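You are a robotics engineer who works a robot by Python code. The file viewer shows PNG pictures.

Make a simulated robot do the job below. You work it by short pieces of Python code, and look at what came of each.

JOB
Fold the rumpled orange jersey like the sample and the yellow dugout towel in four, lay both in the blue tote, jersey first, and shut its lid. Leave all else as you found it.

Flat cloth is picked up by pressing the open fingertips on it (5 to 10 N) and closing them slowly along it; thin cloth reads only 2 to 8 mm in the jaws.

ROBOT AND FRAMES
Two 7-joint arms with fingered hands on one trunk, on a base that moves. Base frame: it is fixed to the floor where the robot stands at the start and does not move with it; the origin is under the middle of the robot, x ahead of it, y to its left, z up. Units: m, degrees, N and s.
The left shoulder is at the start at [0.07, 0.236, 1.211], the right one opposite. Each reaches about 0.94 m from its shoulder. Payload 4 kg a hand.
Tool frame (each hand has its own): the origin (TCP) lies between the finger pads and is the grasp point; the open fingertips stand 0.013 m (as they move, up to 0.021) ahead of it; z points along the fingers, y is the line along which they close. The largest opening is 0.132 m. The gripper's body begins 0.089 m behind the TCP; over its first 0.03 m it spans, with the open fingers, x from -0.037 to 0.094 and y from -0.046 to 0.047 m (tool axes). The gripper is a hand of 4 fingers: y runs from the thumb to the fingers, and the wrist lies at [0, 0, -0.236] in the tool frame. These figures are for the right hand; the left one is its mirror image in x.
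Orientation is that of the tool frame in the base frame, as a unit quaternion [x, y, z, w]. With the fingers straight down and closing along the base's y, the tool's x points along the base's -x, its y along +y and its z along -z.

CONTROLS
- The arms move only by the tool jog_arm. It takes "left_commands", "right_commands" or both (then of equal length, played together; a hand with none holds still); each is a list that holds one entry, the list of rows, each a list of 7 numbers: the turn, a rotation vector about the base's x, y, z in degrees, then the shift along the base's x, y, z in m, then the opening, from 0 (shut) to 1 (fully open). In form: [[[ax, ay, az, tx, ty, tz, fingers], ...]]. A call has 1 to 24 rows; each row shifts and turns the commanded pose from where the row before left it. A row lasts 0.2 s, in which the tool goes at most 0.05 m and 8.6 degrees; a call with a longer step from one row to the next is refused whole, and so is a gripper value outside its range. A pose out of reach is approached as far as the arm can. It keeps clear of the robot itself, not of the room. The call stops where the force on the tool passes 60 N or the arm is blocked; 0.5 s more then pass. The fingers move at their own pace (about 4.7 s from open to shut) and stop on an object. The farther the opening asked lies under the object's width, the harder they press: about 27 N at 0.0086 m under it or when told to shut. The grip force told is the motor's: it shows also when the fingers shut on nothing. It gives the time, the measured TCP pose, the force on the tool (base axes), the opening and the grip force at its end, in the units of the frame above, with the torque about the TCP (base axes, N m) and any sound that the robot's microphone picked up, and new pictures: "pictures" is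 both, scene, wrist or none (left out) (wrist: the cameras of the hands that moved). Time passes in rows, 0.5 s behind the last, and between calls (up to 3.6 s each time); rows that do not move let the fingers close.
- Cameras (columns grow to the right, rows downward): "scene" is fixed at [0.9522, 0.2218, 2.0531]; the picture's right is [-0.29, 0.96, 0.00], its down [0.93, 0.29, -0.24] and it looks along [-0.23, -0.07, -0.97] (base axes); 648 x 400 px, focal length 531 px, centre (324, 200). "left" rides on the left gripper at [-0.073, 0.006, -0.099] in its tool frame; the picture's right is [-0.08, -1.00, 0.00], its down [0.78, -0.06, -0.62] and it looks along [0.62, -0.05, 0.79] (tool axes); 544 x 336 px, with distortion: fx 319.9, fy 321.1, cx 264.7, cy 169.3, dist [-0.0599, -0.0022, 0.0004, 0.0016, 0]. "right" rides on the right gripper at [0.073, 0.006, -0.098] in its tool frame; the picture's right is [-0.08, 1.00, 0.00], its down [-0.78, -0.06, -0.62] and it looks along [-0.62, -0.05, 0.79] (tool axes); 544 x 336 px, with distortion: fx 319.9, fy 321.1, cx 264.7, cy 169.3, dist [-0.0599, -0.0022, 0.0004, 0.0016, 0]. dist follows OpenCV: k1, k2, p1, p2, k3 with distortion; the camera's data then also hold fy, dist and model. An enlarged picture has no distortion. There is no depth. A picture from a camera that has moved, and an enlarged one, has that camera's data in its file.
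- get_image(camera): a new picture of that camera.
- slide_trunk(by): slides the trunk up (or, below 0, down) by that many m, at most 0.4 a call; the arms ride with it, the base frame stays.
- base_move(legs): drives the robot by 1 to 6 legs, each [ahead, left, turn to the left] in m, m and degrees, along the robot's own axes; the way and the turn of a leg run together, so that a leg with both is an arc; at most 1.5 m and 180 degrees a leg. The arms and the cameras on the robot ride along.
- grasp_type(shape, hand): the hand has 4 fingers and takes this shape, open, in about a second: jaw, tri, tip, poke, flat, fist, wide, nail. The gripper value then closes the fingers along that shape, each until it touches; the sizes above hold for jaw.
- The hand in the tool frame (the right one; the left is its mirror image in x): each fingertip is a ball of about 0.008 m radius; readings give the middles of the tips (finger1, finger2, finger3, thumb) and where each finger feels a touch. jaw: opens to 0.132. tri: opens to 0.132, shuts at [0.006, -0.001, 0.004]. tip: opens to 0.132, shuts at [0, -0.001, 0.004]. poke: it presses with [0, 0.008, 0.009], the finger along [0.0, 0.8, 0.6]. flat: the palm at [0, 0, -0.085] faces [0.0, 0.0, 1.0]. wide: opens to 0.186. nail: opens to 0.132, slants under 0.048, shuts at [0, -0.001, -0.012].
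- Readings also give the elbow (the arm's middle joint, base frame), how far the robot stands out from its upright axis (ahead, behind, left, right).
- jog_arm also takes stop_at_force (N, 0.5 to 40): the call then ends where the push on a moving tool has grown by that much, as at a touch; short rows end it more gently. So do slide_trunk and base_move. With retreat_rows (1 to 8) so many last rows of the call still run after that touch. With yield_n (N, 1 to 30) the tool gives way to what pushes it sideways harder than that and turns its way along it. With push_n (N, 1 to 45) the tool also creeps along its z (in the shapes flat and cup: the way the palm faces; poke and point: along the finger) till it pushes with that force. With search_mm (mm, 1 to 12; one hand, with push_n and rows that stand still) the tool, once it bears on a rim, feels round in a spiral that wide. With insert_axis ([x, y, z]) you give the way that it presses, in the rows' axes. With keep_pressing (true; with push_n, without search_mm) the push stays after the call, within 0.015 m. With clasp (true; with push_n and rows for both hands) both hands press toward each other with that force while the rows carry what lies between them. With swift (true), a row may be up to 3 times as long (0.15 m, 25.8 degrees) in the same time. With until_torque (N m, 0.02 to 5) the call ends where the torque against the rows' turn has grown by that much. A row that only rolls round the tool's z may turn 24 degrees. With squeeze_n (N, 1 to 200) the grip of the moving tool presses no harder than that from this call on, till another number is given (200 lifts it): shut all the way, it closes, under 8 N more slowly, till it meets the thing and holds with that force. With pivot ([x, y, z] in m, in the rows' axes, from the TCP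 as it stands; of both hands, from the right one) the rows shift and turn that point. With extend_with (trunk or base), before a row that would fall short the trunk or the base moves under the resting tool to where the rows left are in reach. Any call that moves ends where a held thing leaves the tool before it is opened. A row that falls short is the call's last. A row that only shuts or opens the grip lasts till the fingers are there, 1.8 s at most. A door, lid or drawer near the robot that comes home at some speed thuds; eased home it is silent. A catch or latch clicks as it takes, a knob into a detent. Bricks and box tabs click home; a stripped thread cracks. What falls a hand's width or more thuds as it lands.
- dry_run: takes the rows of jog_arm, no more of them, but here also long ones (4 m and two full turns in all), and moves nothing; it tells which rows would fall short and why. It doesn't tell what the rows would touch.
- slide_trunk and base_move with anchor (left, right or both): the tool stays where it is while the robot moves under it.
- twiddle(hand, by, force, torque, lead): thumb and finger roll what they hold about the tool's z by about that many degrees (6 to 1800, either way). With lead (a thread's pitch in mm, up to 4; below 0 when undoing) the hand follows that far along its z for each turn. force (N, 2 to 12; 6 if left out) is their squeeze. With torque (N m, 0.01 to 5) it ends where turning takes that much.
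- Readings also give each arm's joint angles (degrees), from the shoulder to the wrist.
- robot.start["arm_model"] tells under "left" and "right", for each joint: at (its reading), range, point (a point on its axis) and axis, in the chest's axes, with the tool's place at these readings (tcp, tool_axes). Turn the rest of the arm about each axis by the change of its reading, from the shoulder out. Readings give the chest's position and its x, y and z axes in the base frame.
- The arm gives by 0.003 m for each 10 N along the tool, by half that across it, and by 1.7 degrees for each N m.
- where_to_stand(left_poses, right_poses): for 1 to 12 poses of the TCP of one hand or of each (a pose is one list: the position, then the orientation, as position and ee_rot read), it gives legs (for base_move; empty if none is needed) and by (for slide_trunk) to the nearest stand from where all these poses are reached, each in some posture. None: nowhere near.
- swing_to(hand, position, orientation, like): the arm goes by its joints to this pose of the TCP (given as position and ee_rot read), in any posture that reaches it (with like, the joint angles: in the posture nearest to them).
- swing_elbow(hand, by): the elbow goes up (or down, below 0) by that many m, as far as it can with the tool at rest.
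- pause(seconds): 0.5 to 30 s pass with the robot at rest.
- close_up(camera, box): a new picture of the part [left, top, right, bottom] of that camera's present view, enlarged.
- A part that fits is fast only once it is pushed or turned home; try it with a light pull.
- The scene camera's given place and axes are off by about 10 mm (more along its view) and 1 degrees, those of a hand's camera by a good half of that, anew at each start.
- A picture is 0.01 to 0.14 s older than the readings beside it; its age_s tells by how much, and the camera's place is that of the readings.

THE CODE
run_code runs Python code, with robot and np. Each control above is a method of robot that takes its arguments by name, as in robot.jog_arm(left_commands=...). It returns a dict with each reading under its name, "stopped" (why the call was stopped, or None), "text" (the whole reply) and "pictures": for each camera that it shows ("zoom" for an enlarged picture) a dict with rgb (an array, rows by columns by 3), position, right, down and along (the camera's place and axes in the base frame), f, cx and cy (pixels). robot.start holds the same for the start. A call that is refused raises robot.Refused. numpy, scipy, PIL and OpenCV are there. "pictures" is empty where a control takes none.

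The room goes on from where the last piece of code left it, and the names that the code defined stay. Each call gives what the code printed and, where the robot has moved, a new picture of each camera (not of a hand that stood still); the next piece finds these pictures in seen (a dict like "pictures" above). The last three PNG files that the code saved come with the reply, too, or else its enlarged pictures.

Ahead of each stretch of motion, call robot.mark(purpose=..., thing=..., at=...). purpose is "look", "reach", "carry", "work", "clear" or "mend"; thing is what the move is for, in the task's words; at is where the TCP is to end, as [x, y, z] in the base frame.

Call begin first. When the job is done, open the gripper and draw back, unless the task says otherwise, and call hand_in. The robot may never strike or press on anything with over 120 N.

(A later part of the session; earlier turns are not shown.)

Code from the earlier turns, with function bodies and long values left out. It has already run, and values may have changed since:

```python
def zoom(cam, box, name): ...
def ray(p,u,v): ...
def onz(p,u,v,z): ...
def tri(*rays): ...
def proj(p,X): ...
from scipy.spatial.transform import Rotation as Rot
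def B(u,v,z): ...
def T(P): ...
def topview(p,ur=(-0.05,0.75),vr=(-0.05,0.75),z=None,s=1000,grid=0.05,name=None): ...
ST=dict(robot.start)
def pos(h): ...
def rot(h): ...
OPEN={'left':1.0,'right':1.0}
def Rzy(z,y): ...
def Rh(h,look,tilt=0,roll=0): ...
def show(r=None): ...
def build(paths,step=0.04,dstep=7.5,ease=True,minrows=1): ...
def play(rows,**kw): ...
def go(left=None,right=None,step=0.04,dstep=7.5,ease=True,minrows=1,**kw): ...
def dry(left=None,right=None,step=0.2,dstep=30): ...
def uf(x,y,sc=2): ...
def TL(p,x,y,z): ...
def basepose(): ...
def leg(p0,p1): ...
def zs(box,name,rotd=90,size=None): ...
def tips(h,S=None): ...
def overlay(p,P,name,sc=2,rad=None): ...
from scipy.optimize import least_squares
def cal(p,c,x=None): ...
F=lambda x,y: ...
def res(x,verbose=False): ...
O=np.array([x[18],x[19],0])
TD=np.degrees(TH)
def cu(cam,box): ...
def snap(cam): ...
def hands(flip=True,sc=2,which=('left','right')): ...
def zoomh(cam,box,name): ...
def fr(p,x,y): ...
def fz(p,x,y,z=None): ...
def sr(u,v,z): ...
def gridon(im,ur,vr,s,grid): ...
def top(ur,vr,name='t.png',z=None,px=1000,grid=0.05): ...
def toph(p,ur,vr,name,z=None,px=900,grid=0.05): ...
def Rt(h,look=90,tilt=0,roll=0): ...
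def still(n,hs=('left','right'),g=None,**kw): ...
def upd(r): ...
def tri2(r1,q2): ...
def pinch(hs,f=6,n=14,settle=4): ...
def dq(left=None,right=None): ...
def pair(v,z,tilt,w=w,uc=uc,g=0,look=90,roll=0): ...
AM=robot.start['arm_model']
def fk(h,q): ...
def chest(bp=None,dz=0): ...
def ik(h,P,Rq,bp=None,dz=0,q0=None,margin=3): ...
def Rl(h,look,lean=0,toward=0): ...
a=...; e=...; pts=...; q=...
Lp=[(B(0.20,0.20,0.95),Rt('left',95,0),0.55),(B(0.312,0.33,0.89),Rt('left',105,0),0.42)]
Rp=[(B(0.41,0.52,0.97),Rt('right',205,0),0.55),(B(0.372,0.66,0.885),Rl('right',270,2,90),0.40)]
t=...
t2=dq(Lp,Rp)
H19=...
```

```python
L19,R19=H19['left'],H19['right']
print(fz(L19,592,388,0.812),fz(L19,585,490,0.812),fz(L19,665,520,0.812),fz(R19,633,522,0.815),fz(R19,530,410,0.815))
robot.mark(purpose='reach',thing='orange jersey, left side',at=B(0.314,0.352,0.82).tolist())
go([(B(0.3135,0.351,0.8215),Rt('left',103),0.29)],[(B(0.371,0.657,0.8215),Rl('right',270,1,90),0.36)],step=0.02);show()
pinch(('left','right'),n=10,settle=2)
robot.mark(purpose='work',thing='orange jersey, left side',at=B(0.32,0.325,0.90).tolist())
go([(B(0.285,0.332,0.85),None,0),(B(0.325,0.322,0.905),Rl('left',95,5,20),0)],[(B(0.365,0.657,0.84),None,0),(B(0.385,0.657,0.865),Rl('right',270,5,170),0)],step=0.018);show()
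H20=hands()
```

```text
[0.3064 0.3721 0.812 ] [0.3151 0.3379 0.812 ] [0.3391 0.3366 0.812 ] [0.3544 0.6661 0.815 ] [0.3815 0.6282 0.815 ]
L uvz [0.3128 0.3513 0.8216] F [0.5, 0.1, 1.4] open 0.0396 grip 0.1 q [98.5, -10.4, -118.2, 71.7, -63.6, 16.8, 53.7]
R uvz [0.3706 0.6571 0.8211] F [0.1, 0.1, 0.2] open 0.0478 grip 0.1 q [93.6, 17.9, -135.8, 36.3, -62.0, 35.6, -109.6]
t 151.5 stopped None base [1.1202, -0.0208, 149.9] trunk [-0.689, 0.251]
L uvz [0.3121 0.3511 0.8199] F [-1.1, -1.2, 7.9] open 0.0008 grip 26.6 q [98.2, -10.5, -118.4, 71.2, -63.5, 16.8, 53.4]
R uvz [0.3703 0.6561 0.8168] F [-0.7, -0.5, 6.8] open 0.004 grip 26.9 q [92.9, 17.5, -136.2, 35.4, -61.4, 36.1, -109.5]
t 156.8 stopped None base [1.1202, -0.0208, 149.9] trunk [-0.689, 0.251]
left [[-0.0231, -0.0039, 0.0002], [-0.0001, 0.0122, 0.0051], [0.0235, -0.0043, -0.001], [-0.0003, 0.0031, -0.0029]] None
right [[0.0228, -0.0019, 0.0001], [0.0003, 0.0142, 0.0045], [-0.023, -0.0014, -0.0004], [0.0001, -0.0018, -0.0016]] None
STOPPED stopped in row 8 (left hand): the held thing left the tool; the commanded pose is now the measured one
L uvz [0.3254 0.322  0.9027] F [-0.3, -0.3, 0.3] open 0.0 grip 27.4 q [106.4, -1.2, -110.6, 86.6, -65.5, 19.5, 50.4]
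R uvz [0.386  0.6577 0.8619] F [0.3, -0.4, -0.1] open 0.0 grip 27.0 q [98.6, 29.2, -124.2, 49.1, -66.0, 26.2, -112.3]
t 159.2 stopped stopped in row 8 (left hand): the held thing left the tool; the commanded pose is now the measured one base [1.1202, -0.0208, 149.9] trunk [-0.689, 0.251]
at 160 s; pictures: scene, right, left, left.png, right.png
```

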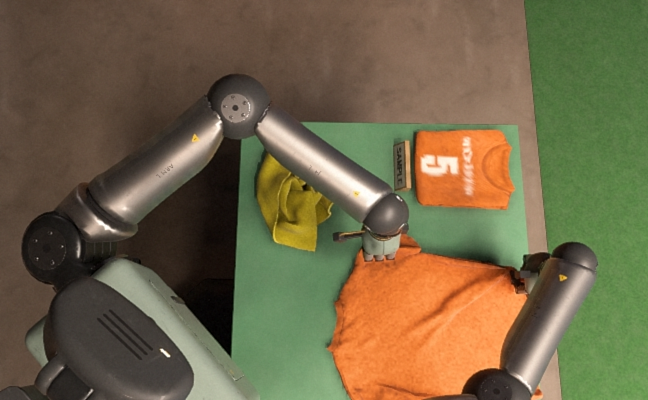

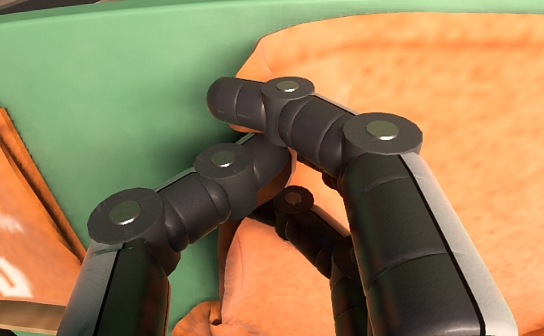

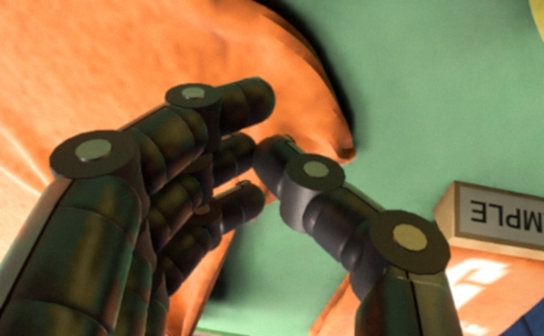

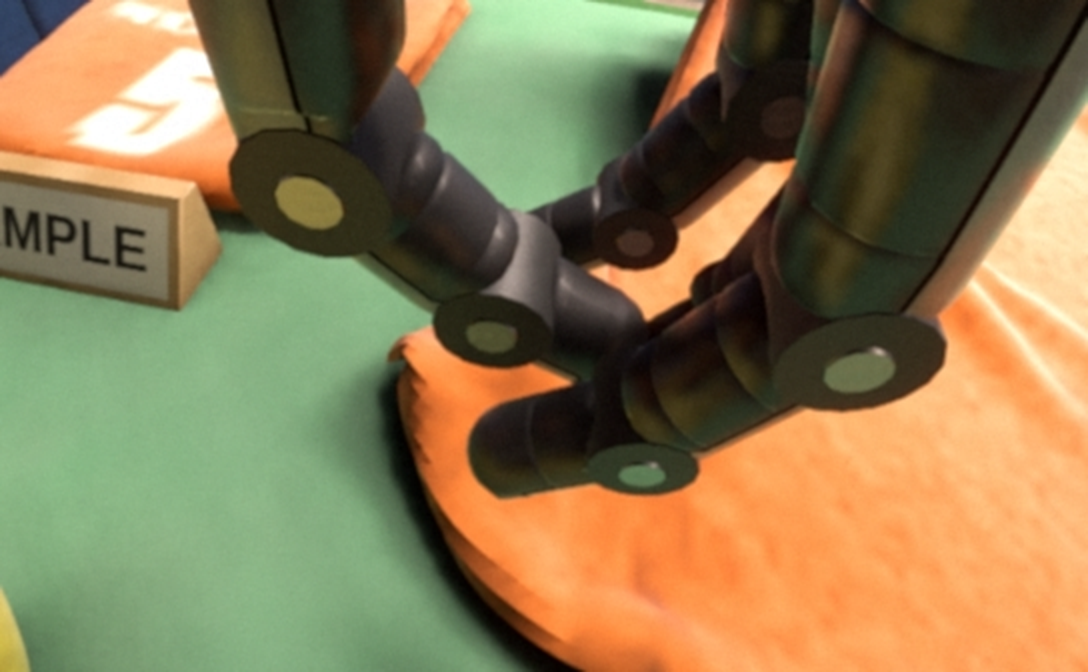

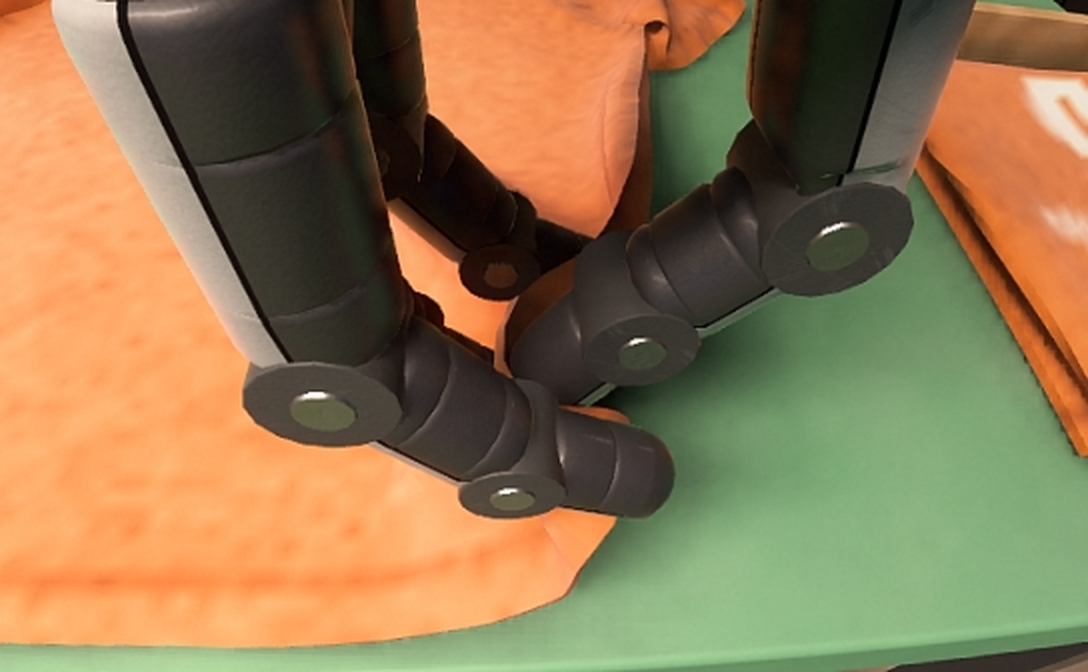

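```python
top((0.22,0.67),(0.17,0.70),z=0.81,name='a.png',px=1000);
zr=zoomh('right',[520,0,820,160],'b.png');zl=zoomh('left',[340,280,760,672],'c.png')
L20,R20=H20['left'],H20['right']
for q in((388,355),(400,410),(445,540),(580,670)): print(fz(L20,*q,0.81))
for q in((742,20),(690,66),(652,70),(652,25)): print(fz(R20,*q,0.81))
```

```text
[0.2608 0.3754 0.81  ]
[0.2718 0.3545 0.81  ]
[0.2979 0.3144 0.81  ]
[0.342  0.2865 0.81  ]
[0.2651 0.3914 0.81  ]
[0.3056 0.4443 0.81  ]
[0.3254 0.4499 0.81  ]
[0.3177 0.4043 0.81  ]
at 162 s; pictures: a.png, b.png, c.png
```

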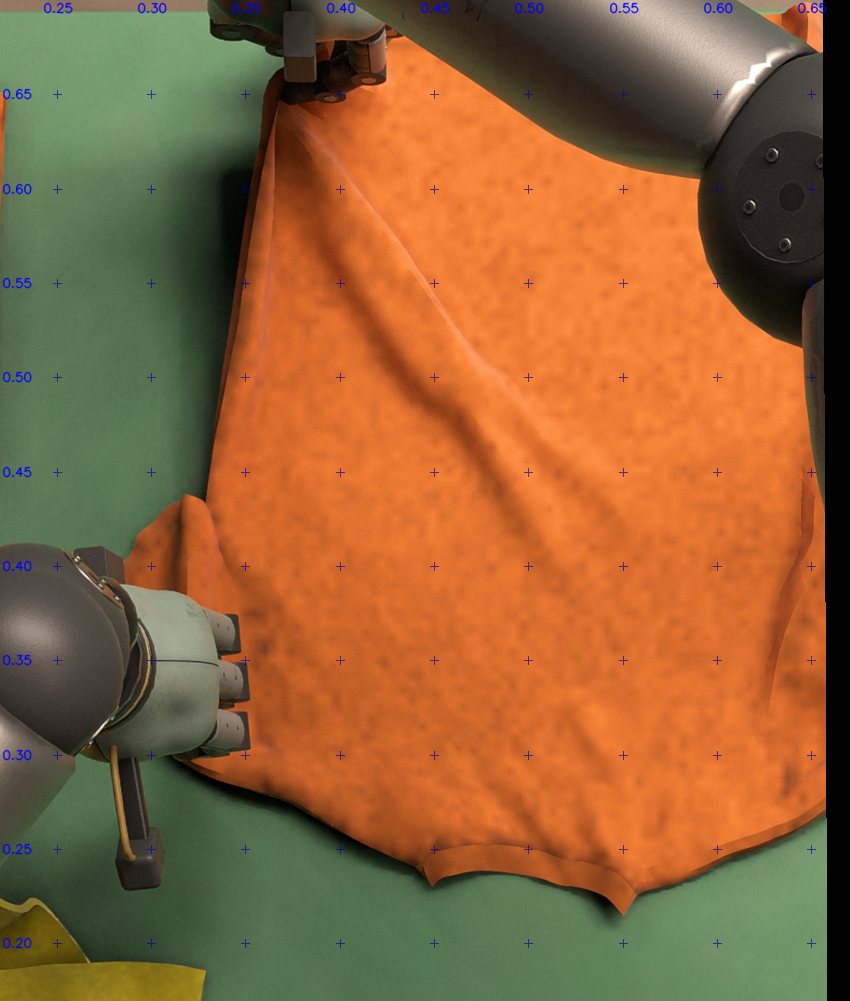

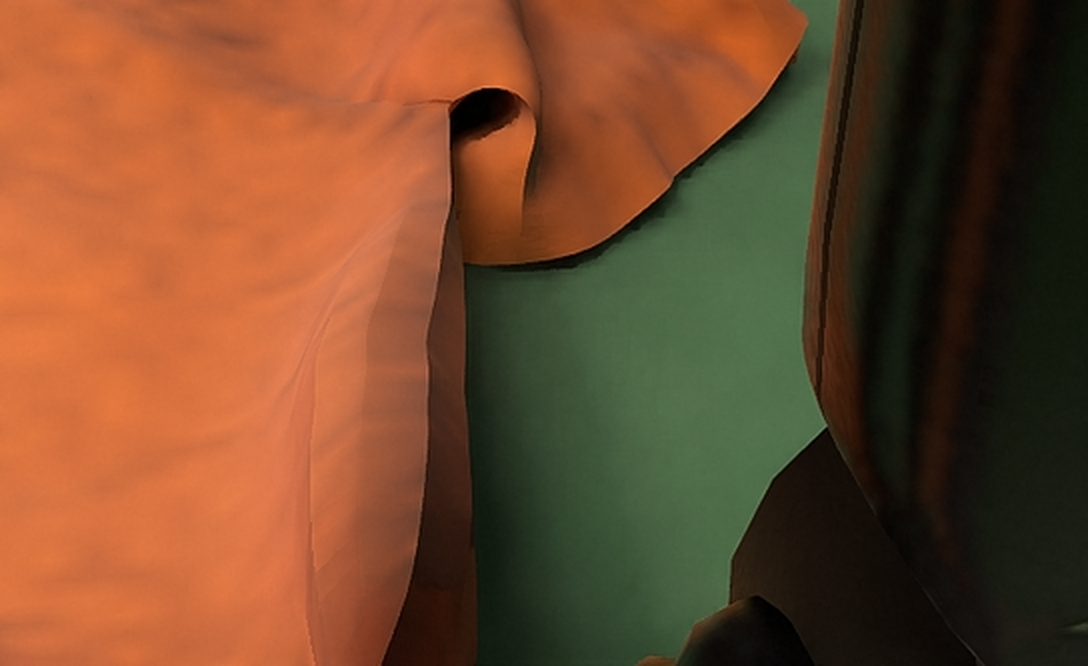

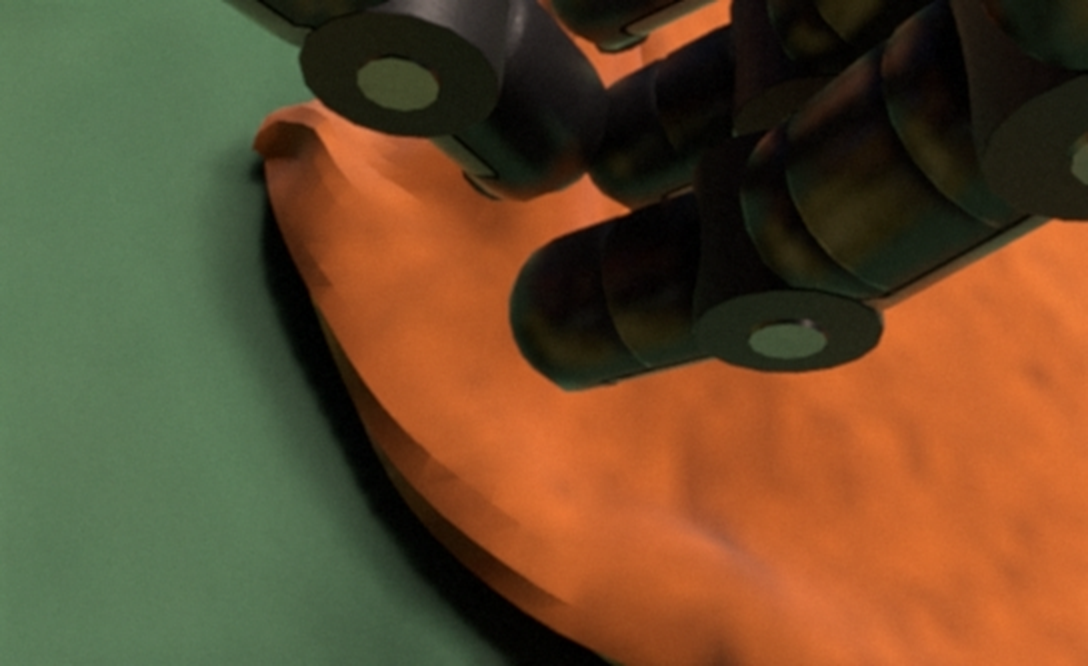

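```python
def pinch(hs,f=6,n=10,settle=2,comp=0.8):
    rows={}
    for h in hs:
        c=comp[h] if isinstance(comp,dict) else comp
        y=rot(h).apply([0,1,0]);y[2]=0;y/=np.linalg.norm(y);d=y*c*OPEN[h]*0.066/n
        rows[h]=[[0,0,0,0,0,0,OPEN[h]]]*settle+[[0,0,0,float(d[0]),float(d[1]),0,float(g)] for g in np.linspace(OPEN[h],0,n+1)[1:]]+[[0,0,0,0,0,0,0.0]]*2
    r=play(rows,push_n=f);show()
    for h in hs: print(h,ST[h+'_fingertips'],ST.get(h+'_touch'))
    return r
robot.mark(purpose='mend',thing='orange jersey, left sleeve',at=B(0.307,0.338,0.82).tolist())
go(left=[(B(0.296,0.325,0.875),Rt('left',122),0.38),(B(0.291,0.325,0.8215),Rt('left',126),0.38)],step=0.02,minrows=9);show()
pinch(('left',))
H21=hands(which=('left',))
```

```text
L uvz [0.291  0.3243 0.8215] F [-0.4, 0.2, 0.1] open 0.05 grip 0.1 q [97.1, -3.5, -114.2, 78.5, -67.0, 11.2, 75.1]
R uvz [0.3862 0.6575 0.8623] F [0.1, -0.3, -0.3] open 0.0 grip 27.1 q [98.9, 29.3, -124.2, 49.3, -66.2, 26.2, -112.3]
t 164.0 stopped None base [1.1202, -0.0208, 149.9] trunk [-0.689, 0.251]
L uvz [0.3079 0.3379 0.8199] F [-0.3, 0.2, 7.9] open 0.0 grip 12.4 q [96.3, -6.6, -113.8, 75.0, -67.2, 11.8, 75.0]
R uvz [0.3864 0.6572 0.8621] F [0.2, -0.5, 0.0] open 0.0 grip 26.8 q [98.8, 29.2, -124.2, 49.1, -66.2, 26.4, -112.3]
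t 167.4 stopped None base [1.1202, -0.0208, 149.9] trunk [-0.689, 0.251]
left [[-0.0224, 0.004, 0.0049], [-0.0005, 0.0087, 0.0051], [0.0236, 0.0023, 0.0059], [0.0001, -0.0073, 0.0049]] None
at 168 s; pictures: scene, left, left.png
```

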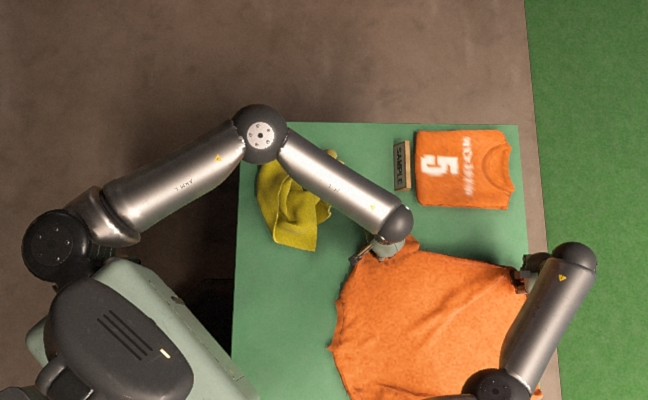

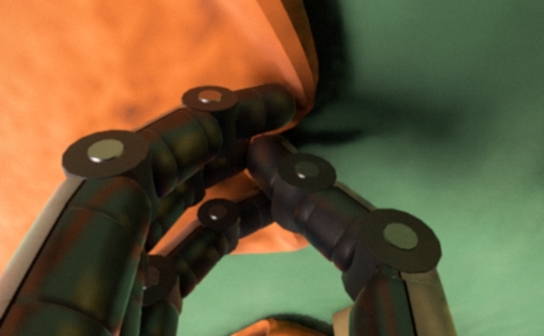

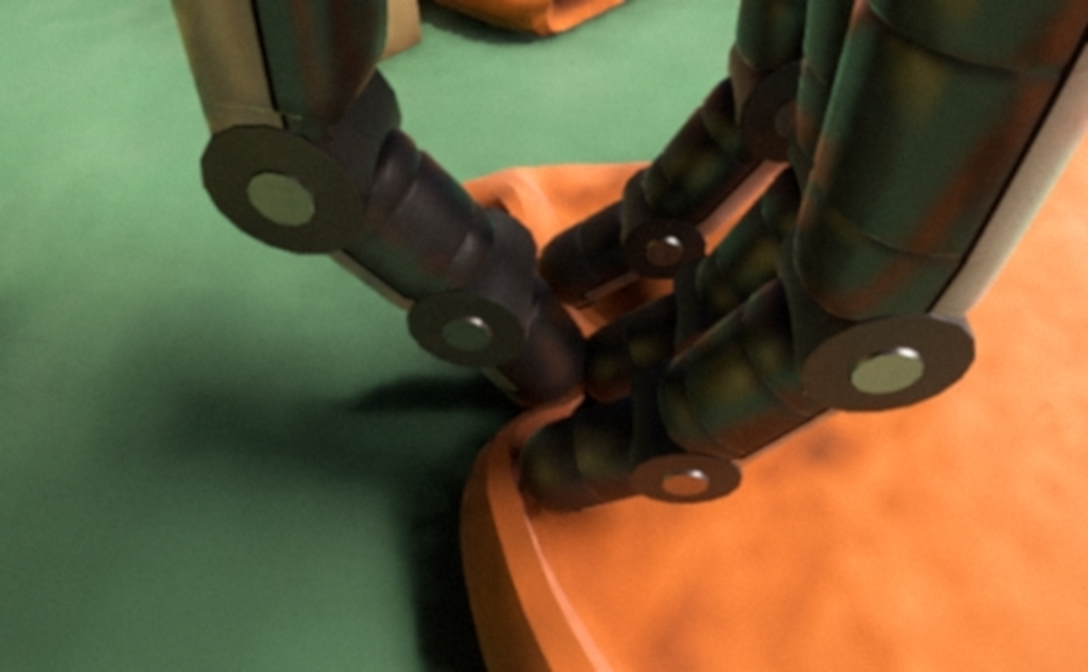

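```python
zoomh('left',[420,260,740,520],'a.png')
robot.mark(purpose='mend',thing='orange jersey, left sleeve',at=B(0.311,0.338,0.845).tolist())
go(left=[(B(0.311,0.338,0.845),None,0)],step=0.008,ease=False);show();print(ST['left_fingertips'])
H21=hands(which=('left',))
```

```text
L uvz [0.3105 0.3372 0.8415] F [-0.2, -0.1, 0.0] open 0.0 grip 21.8 q [98.2, -6.2, -112.0, 76.5, -69.3, 12.7, 75.8]
R uvz [0.3862 0.6575 0.8619] F [0.1, -0.1, 0.1] open 0.0 grip 27.2 q [98.8, 29.2, -124.2, 49.3, -66.2, 26.3, -112.3]
t 169.5 stopped None base [1.1202, -0.0208, 149.9] trunk [-0.687, 0.253]
[[-0.0224, -0.0037, 0.0021], [0.0001, 0.0135, 0.0085], [0.0229, -0.0047, 0.0023], [0.0001, 0.0016, 0.002]]
at 170 s; pictures: scene, left, a.png, left.png
```

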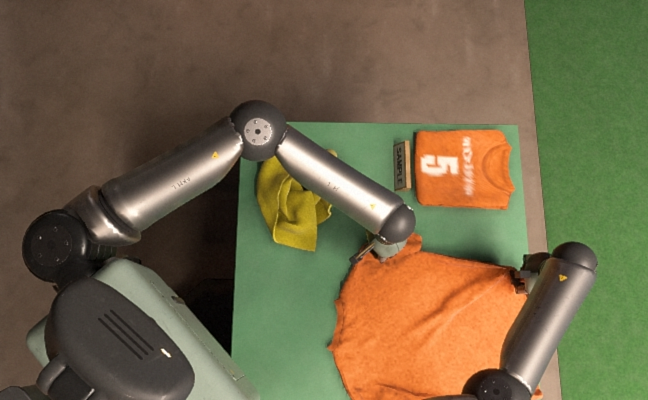

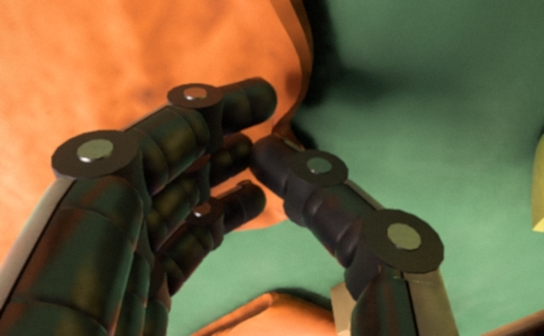

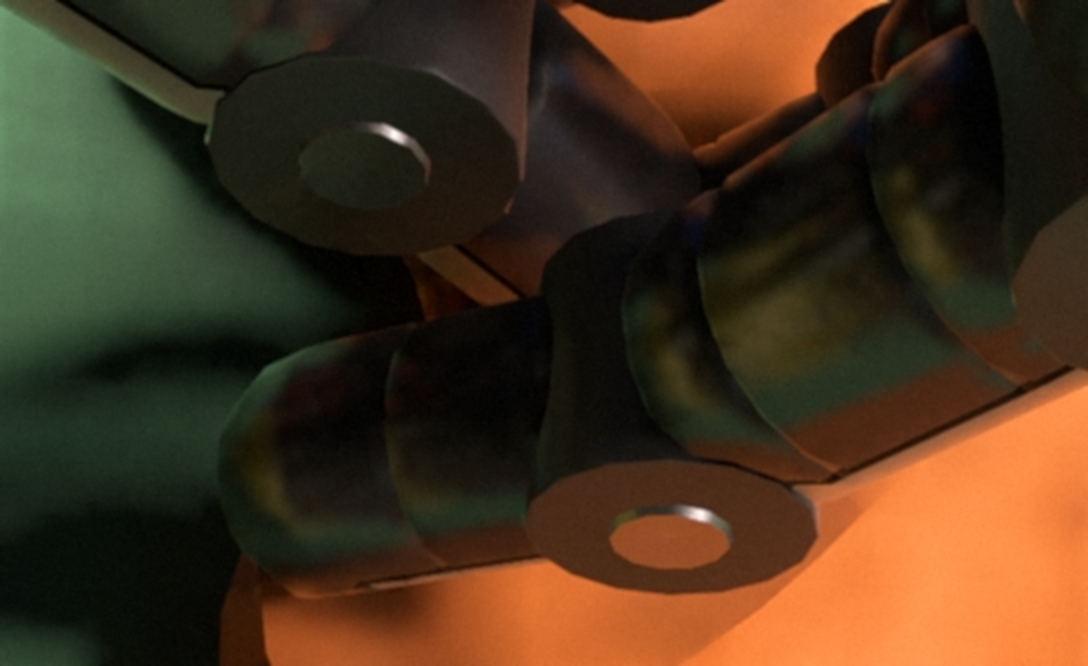

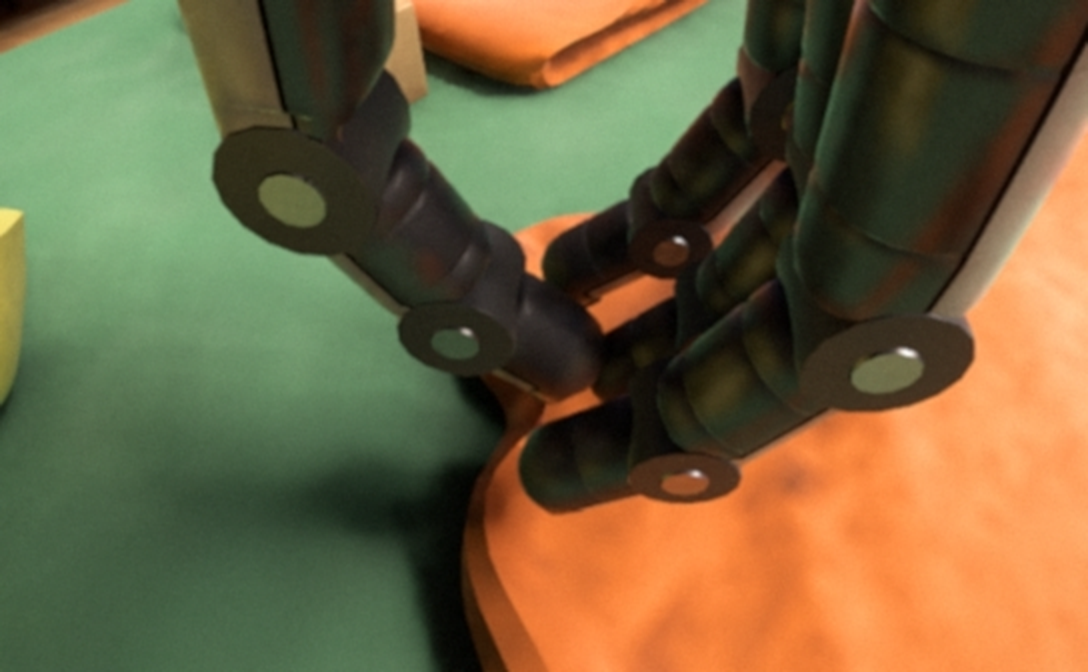

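```python
L21=H21['left']
for q in((465,380),(505,425),(465,510),(465,600),(485,668),(560,215)): print(q,fz(L21,*q,0.81))
top((0.22,0.47),(0.22,0.47),z=0.81,name='a.png',px=700);
```

```text
(465, 380) [0.2828 0.3308 0.81  ]
(505, 425) [0.2983 0.3281 0.81  ]
(465, 510) [0.3057 0.3081 0.81  ]
(465, 600) [0.3184 0.2953 0.81  ]
(485, 668) [0.3296 0.2892 0.81  ]
(560, 215) [0.2627 0.3898 0.81  ]
at 172 s; pictures: a.png
```

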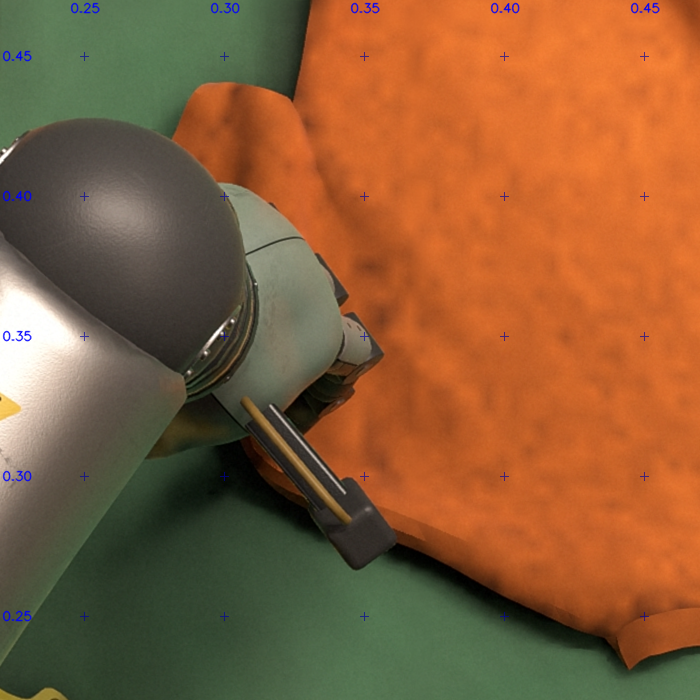

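```python
robot.mark(purpose='mend',thing='orange jersey, left sleeve',at=B(0.333,0.336,0.82).tolist())
go(left=[(B(0.3254,0.33,0.843),Rt('left',128),0.425)],minrows=9,ease=False)
go(left=[(B(0.3254,0.33,0.8215),None,0.425)],step=0.008,ease=False);show()
pinch(('left',),comp=0.35,n=12)
H22=hands(which=('left',))
```

```text
L uvz [0.325  0.33   0.8214] F [-0.3, -0.1, 0.3] open 0.0552 grip 0.1 q [95.7, -7.1, -111.8, 77.1, -69.3, 10.3, 79.7]
R uvz [0.3861 0.6575 0.8618] F [0.0, 0.0, 0.0] open 0.0 grip 26.9 q [98.8, 29.2, -124.2, 49.3, -66.2, 26.3, -112.3]
t 175.1 stopped None base [1.1202, -0.0208, 149.9] trunk [-0.687, 0.253]
L uvz [0.3323 0.3362 0.8182] F [-0.9, -0.3, 6.6] open 0.0064 grip 27.0 q [95.0, -8.7, -111.9, 75.0, -69.3, 10.4, 79.3]
R uvz [0.3863 0.6568 0.8617] F [0.1, -1.0, -0.2] open 0.0 grip 27.3 q [98.8, 29.2, -124.2, 49.2, -66.2, 26.3, -112.3]
t 181.3 stopped None base [1.1202, -0.0208, 149.9] trunk [-0.687, 0.253]
left [[-0.0229, 0.0009, 0.0013], [-0.0001, 0.0128, 0.0053], [0.023, 0.0024, 0.0019], [-0.0001, -0.0033, -0.0008]] None
at 182 s; pictures: scene, left, left.png
```

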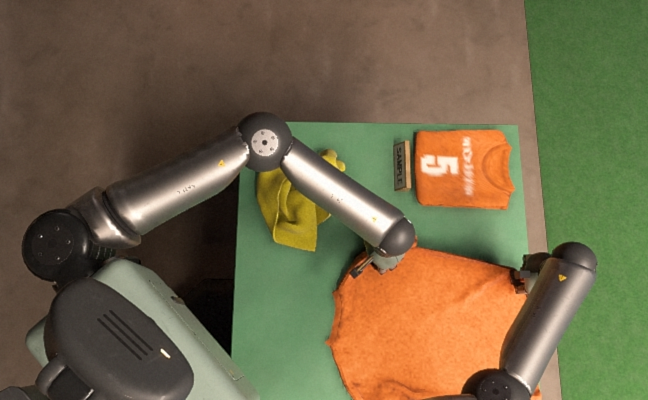

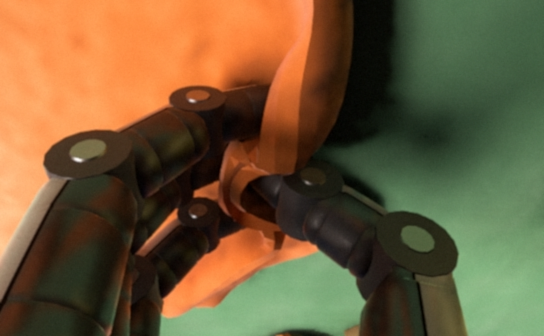

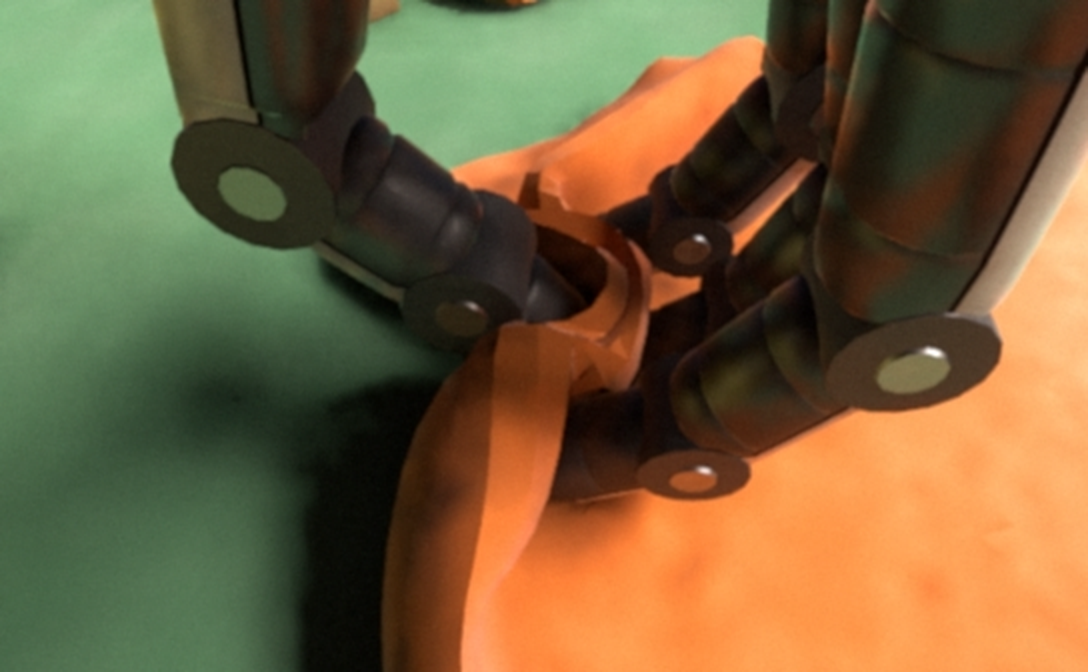

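```python
top((0.22,0.67),(0.17,0.70),z=0.81,name='a.png',px=1000);
for lean,tw in((0,0),(10,180),(10,130),(20,130),(15,110)):
    for look in (110,90):
        q,e,a,pts=ik('left',B(0.468,0.338,0.835),Rl('left',look,lean,tw));print('L',look,lean,tw,q.round(),round(e,1),round(a,1),pts[3].round(2),pts[5].round(2))
```

```text
L 110 0 0 [ 87. -20. -99.  71. -81.   0.  67.] 1.4 0.9 [0.28 0.12 1.19] [0.46 0.33 1.07]
L 90 0 0 [ 87. -20. -99.  71. -81.   0.  47.] 1.4 0.9 [0.28 0.12 1.19] [0.46 0.33 1.07]
L 110 10 180 [  89.  -20. -100.   77.  -81.   -5.   73.] 9.8 6.8 [0.28 0.12 1.2 ] [0.48 0.31 1.07]
L 90 10 180 [  89.  -20. -100.   77.  -81.   -5.   53.] 9.8 6.9 [0.28 0.12 1.2 ] [0.48 0.31 1.07]
L 110 10 130 [  88.  -20. -100.   79.  -81.  -10.   75.] 1.1 0.8 [0.28 0.12 1.19] [0.49 0.3  1.07]
L 90 10 130 [  88.  -20. -100.   79.  -81.  -10.   55.] 1.1 0.8 [0.28 0.12 1.19] [0.49 0.3  1.07]
L 110 20 130 [  88.  -20. -102.   87.  -81.  -20.   83.] 2.9 2.2 [0.28 0.12 1.19] [0.51 0.27 1.06]
L 90 20 130 [  88.  -20. -102.   87.  -81.  -20.   63.] 2.9 2.2 [0.28 0.12 1.19] [0.51 0.27 1.06]
L 110 15 110 [  95.  -18. -107.   89.  -69.   -9.   83.] 0.0 0.0 [0.27 0.12 1.23] [0.49 0.28 1.06]
L 90 15 110 [  95.  -18. -107.   89.  -69.   -9.   63.] 0.0 0.0 [0.27 0.12 1.23] [0.49 0.28 1.06]
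at 182 s; pictures: a.png
```

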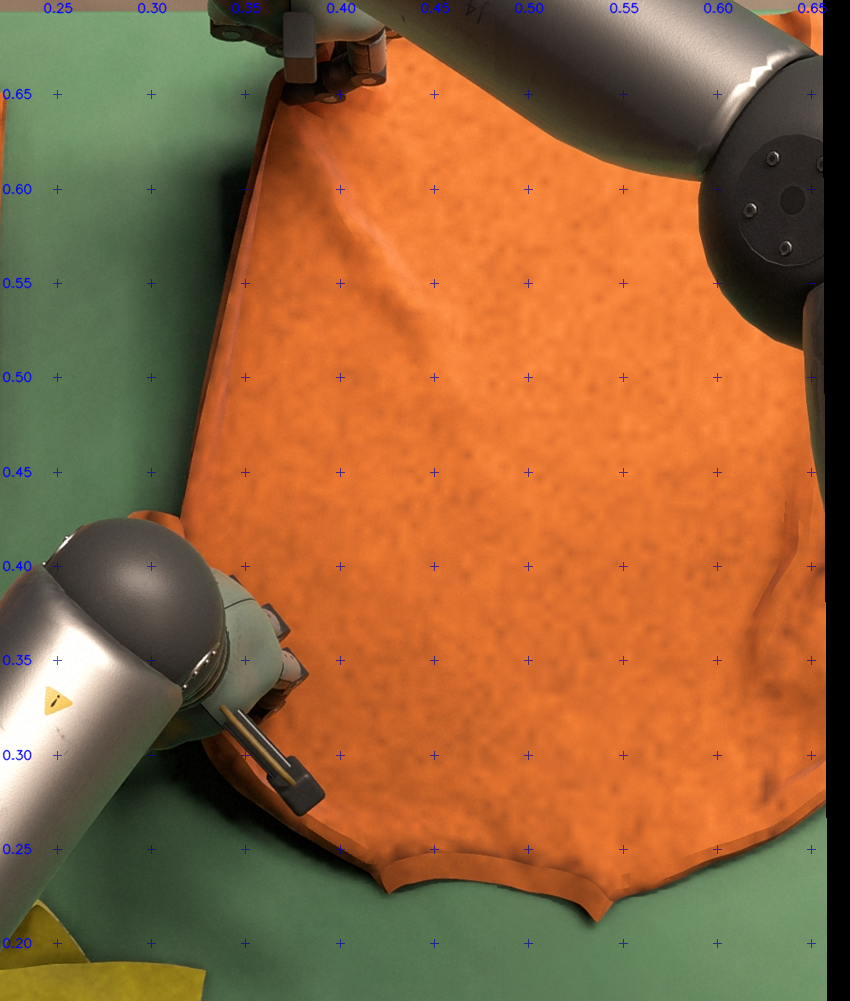

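```python
robot.mark(purpose='work',thing='orange jersey, left side',at=B(0.445,0.335,0.835).tolist())
go([(B(0.345,0.336,0.865),Rt('left',118),0),(B(0.385,0.336,0.885),Rt('left',98),0),(B(0.425,0.336,0.87),Rt('left',78),0)],
   [(B(0.39,0.657,0.866),Rl('right',270,5,170),0),(B(0.405,0.657,0.872),Rl('right',270,8,170),0),(B(0.43,0.657,0.86),Rl('right',270,14,175),0)],step=0.015,dstep=6);show()
H23=hands()
top((0.22,0.67),(0.17,0.70),z=0.81,name='a.png',px=1000);
```

```text
L uvz [0.4262 0.3362 0.8676] F [-0.1, 0.2, 0.2] open 0.0 grip 26.9 q [104.5, -17.9, -111.7, 79.9, -66.2, 18.1, 43.1]
R uvz [0.4291 0.6576 0.8606] F [0.3, 0.0, -0.2] open 0.0 grip 26.8 q [100.2, 46.6, -118.7, 67.7, -58.9, 18.6, -110.9]
t 184.9 stopped None base [1.1202, -0.0208, 149.9] trunk [-0.687, 0.253]
at 185 s; pictures: scene, right, left, left.png, right.png, a.png
```

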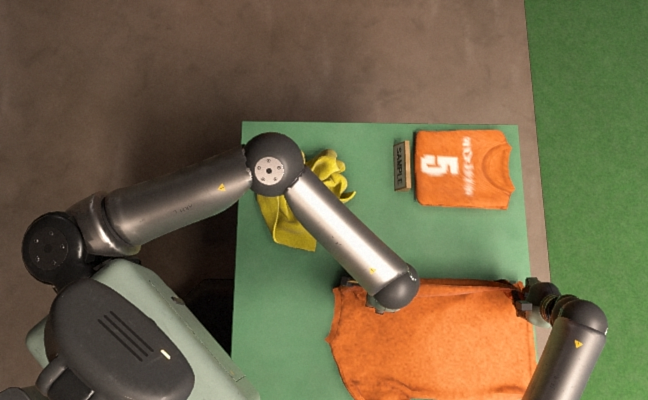

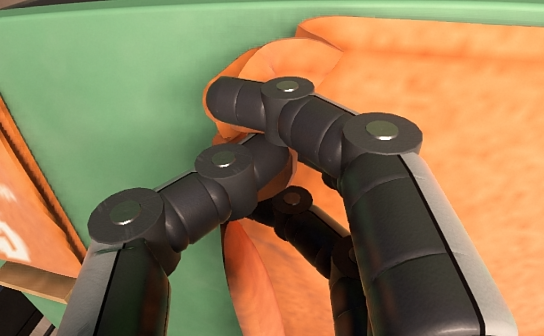

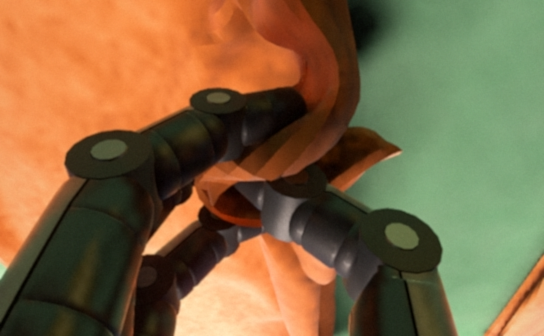

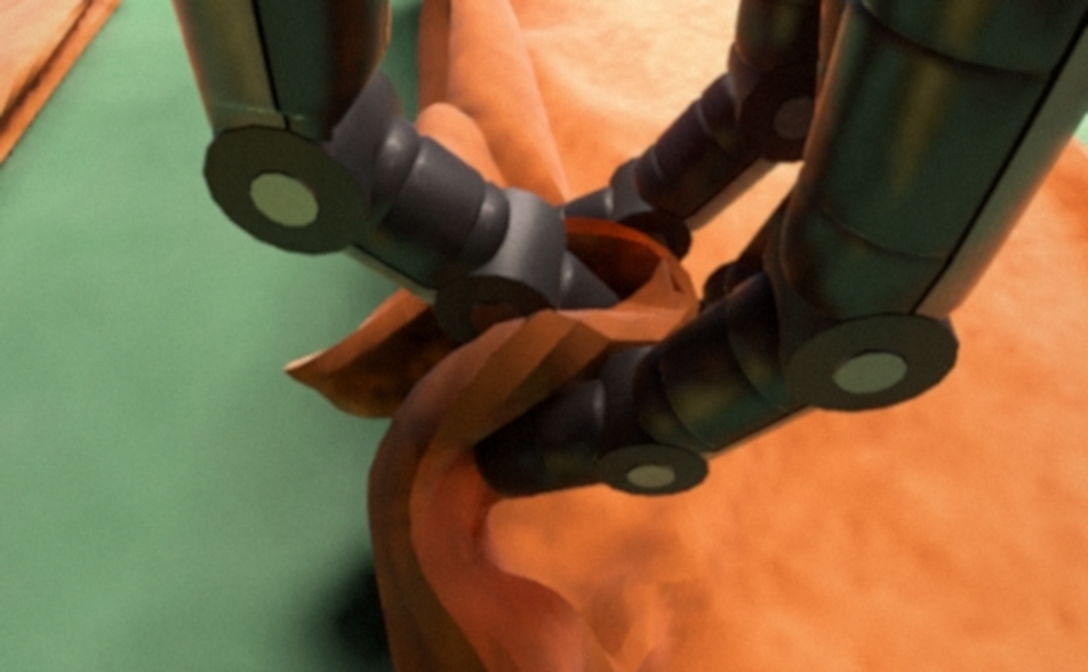

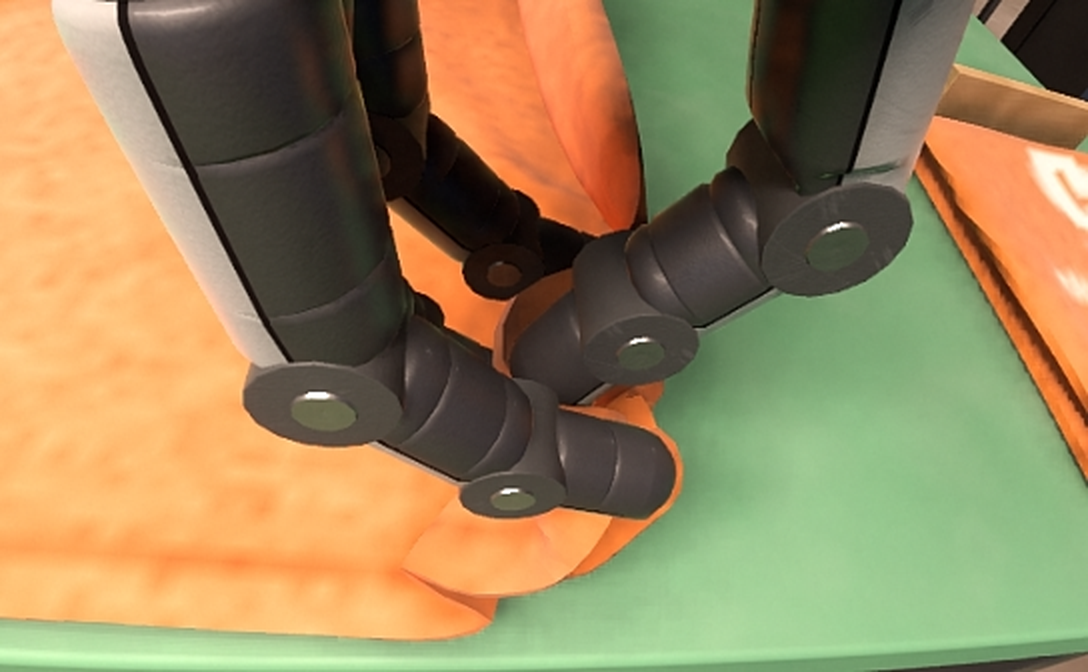

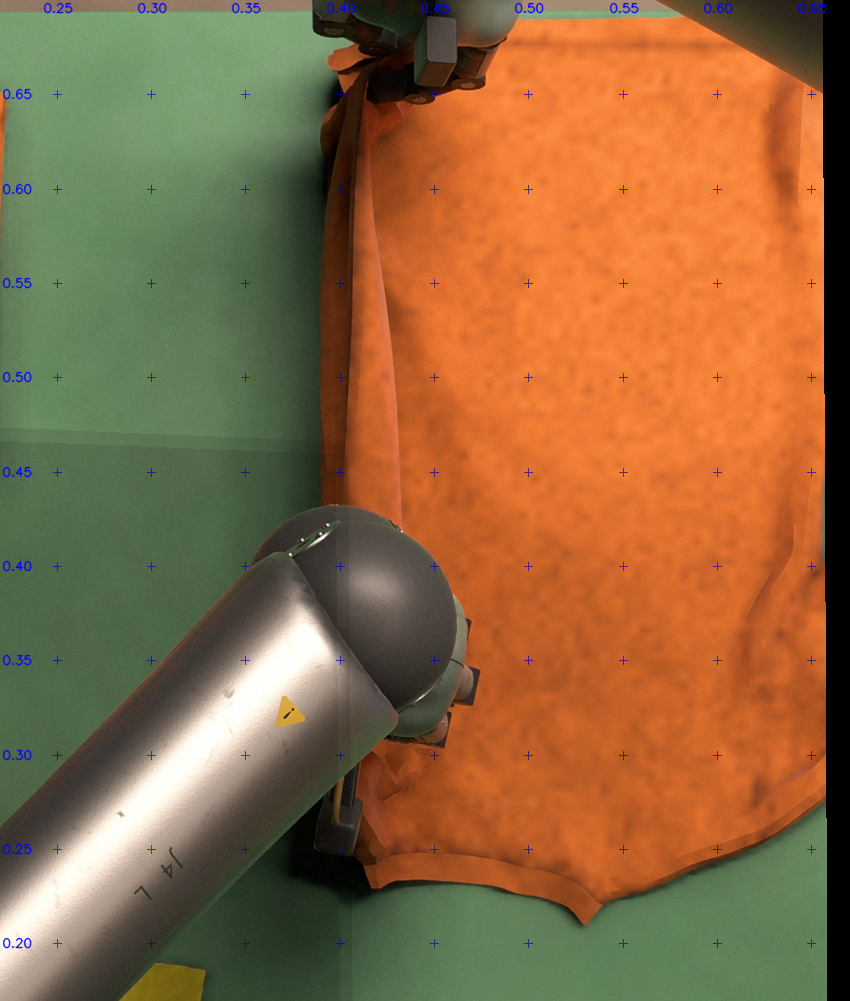

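```python
Lp=[(B(0.45,0.336,0.848),Rl('left',68,3,130),0),(B(0.463,0.337,0.83),Rl('left',60,5,130),0)]
Rp=[(B(0.452,0.657,0.845),Rl('right',270,24,180),0),(B(0.465,0.657,0.828),Rl('right',270,30,180),0)]
t=dq(Lp,Rp);print(t)
robot.mark(purpose='work',thing='orange jersey, left side',at=Lp[-1][0].tolist())
go(Lp,Rp,step=0.012,dstep=5);show()
H24=hands()
top((0.22,0.67),(0.17,0.70),z=0.81,name='a.png',px=1000);
```

```text
every row is in reach
L uvz [0.4628 0.3364 0.8303] F [0.2, 0.1, 0.2] open 0.0 grip 27.0 q [100.1, -23.0, -112.3, 80.5, -66.2, 8.0, 30.9]
R uvz [0.4649 0.6569 0.8277] F [0.2, 0.1, 0.1] open 0.0 grip 26.9 q [92.2, 62.9, -114.1, 76.8, -40.9, 20.4, -114.9]
t 186.9 stopped None base [1.1202, -0.0208, 149.9] trunk [-0.687, 0.253]
at 187 s; pictures: scene, right, left, left.png, right.png, a.png
```

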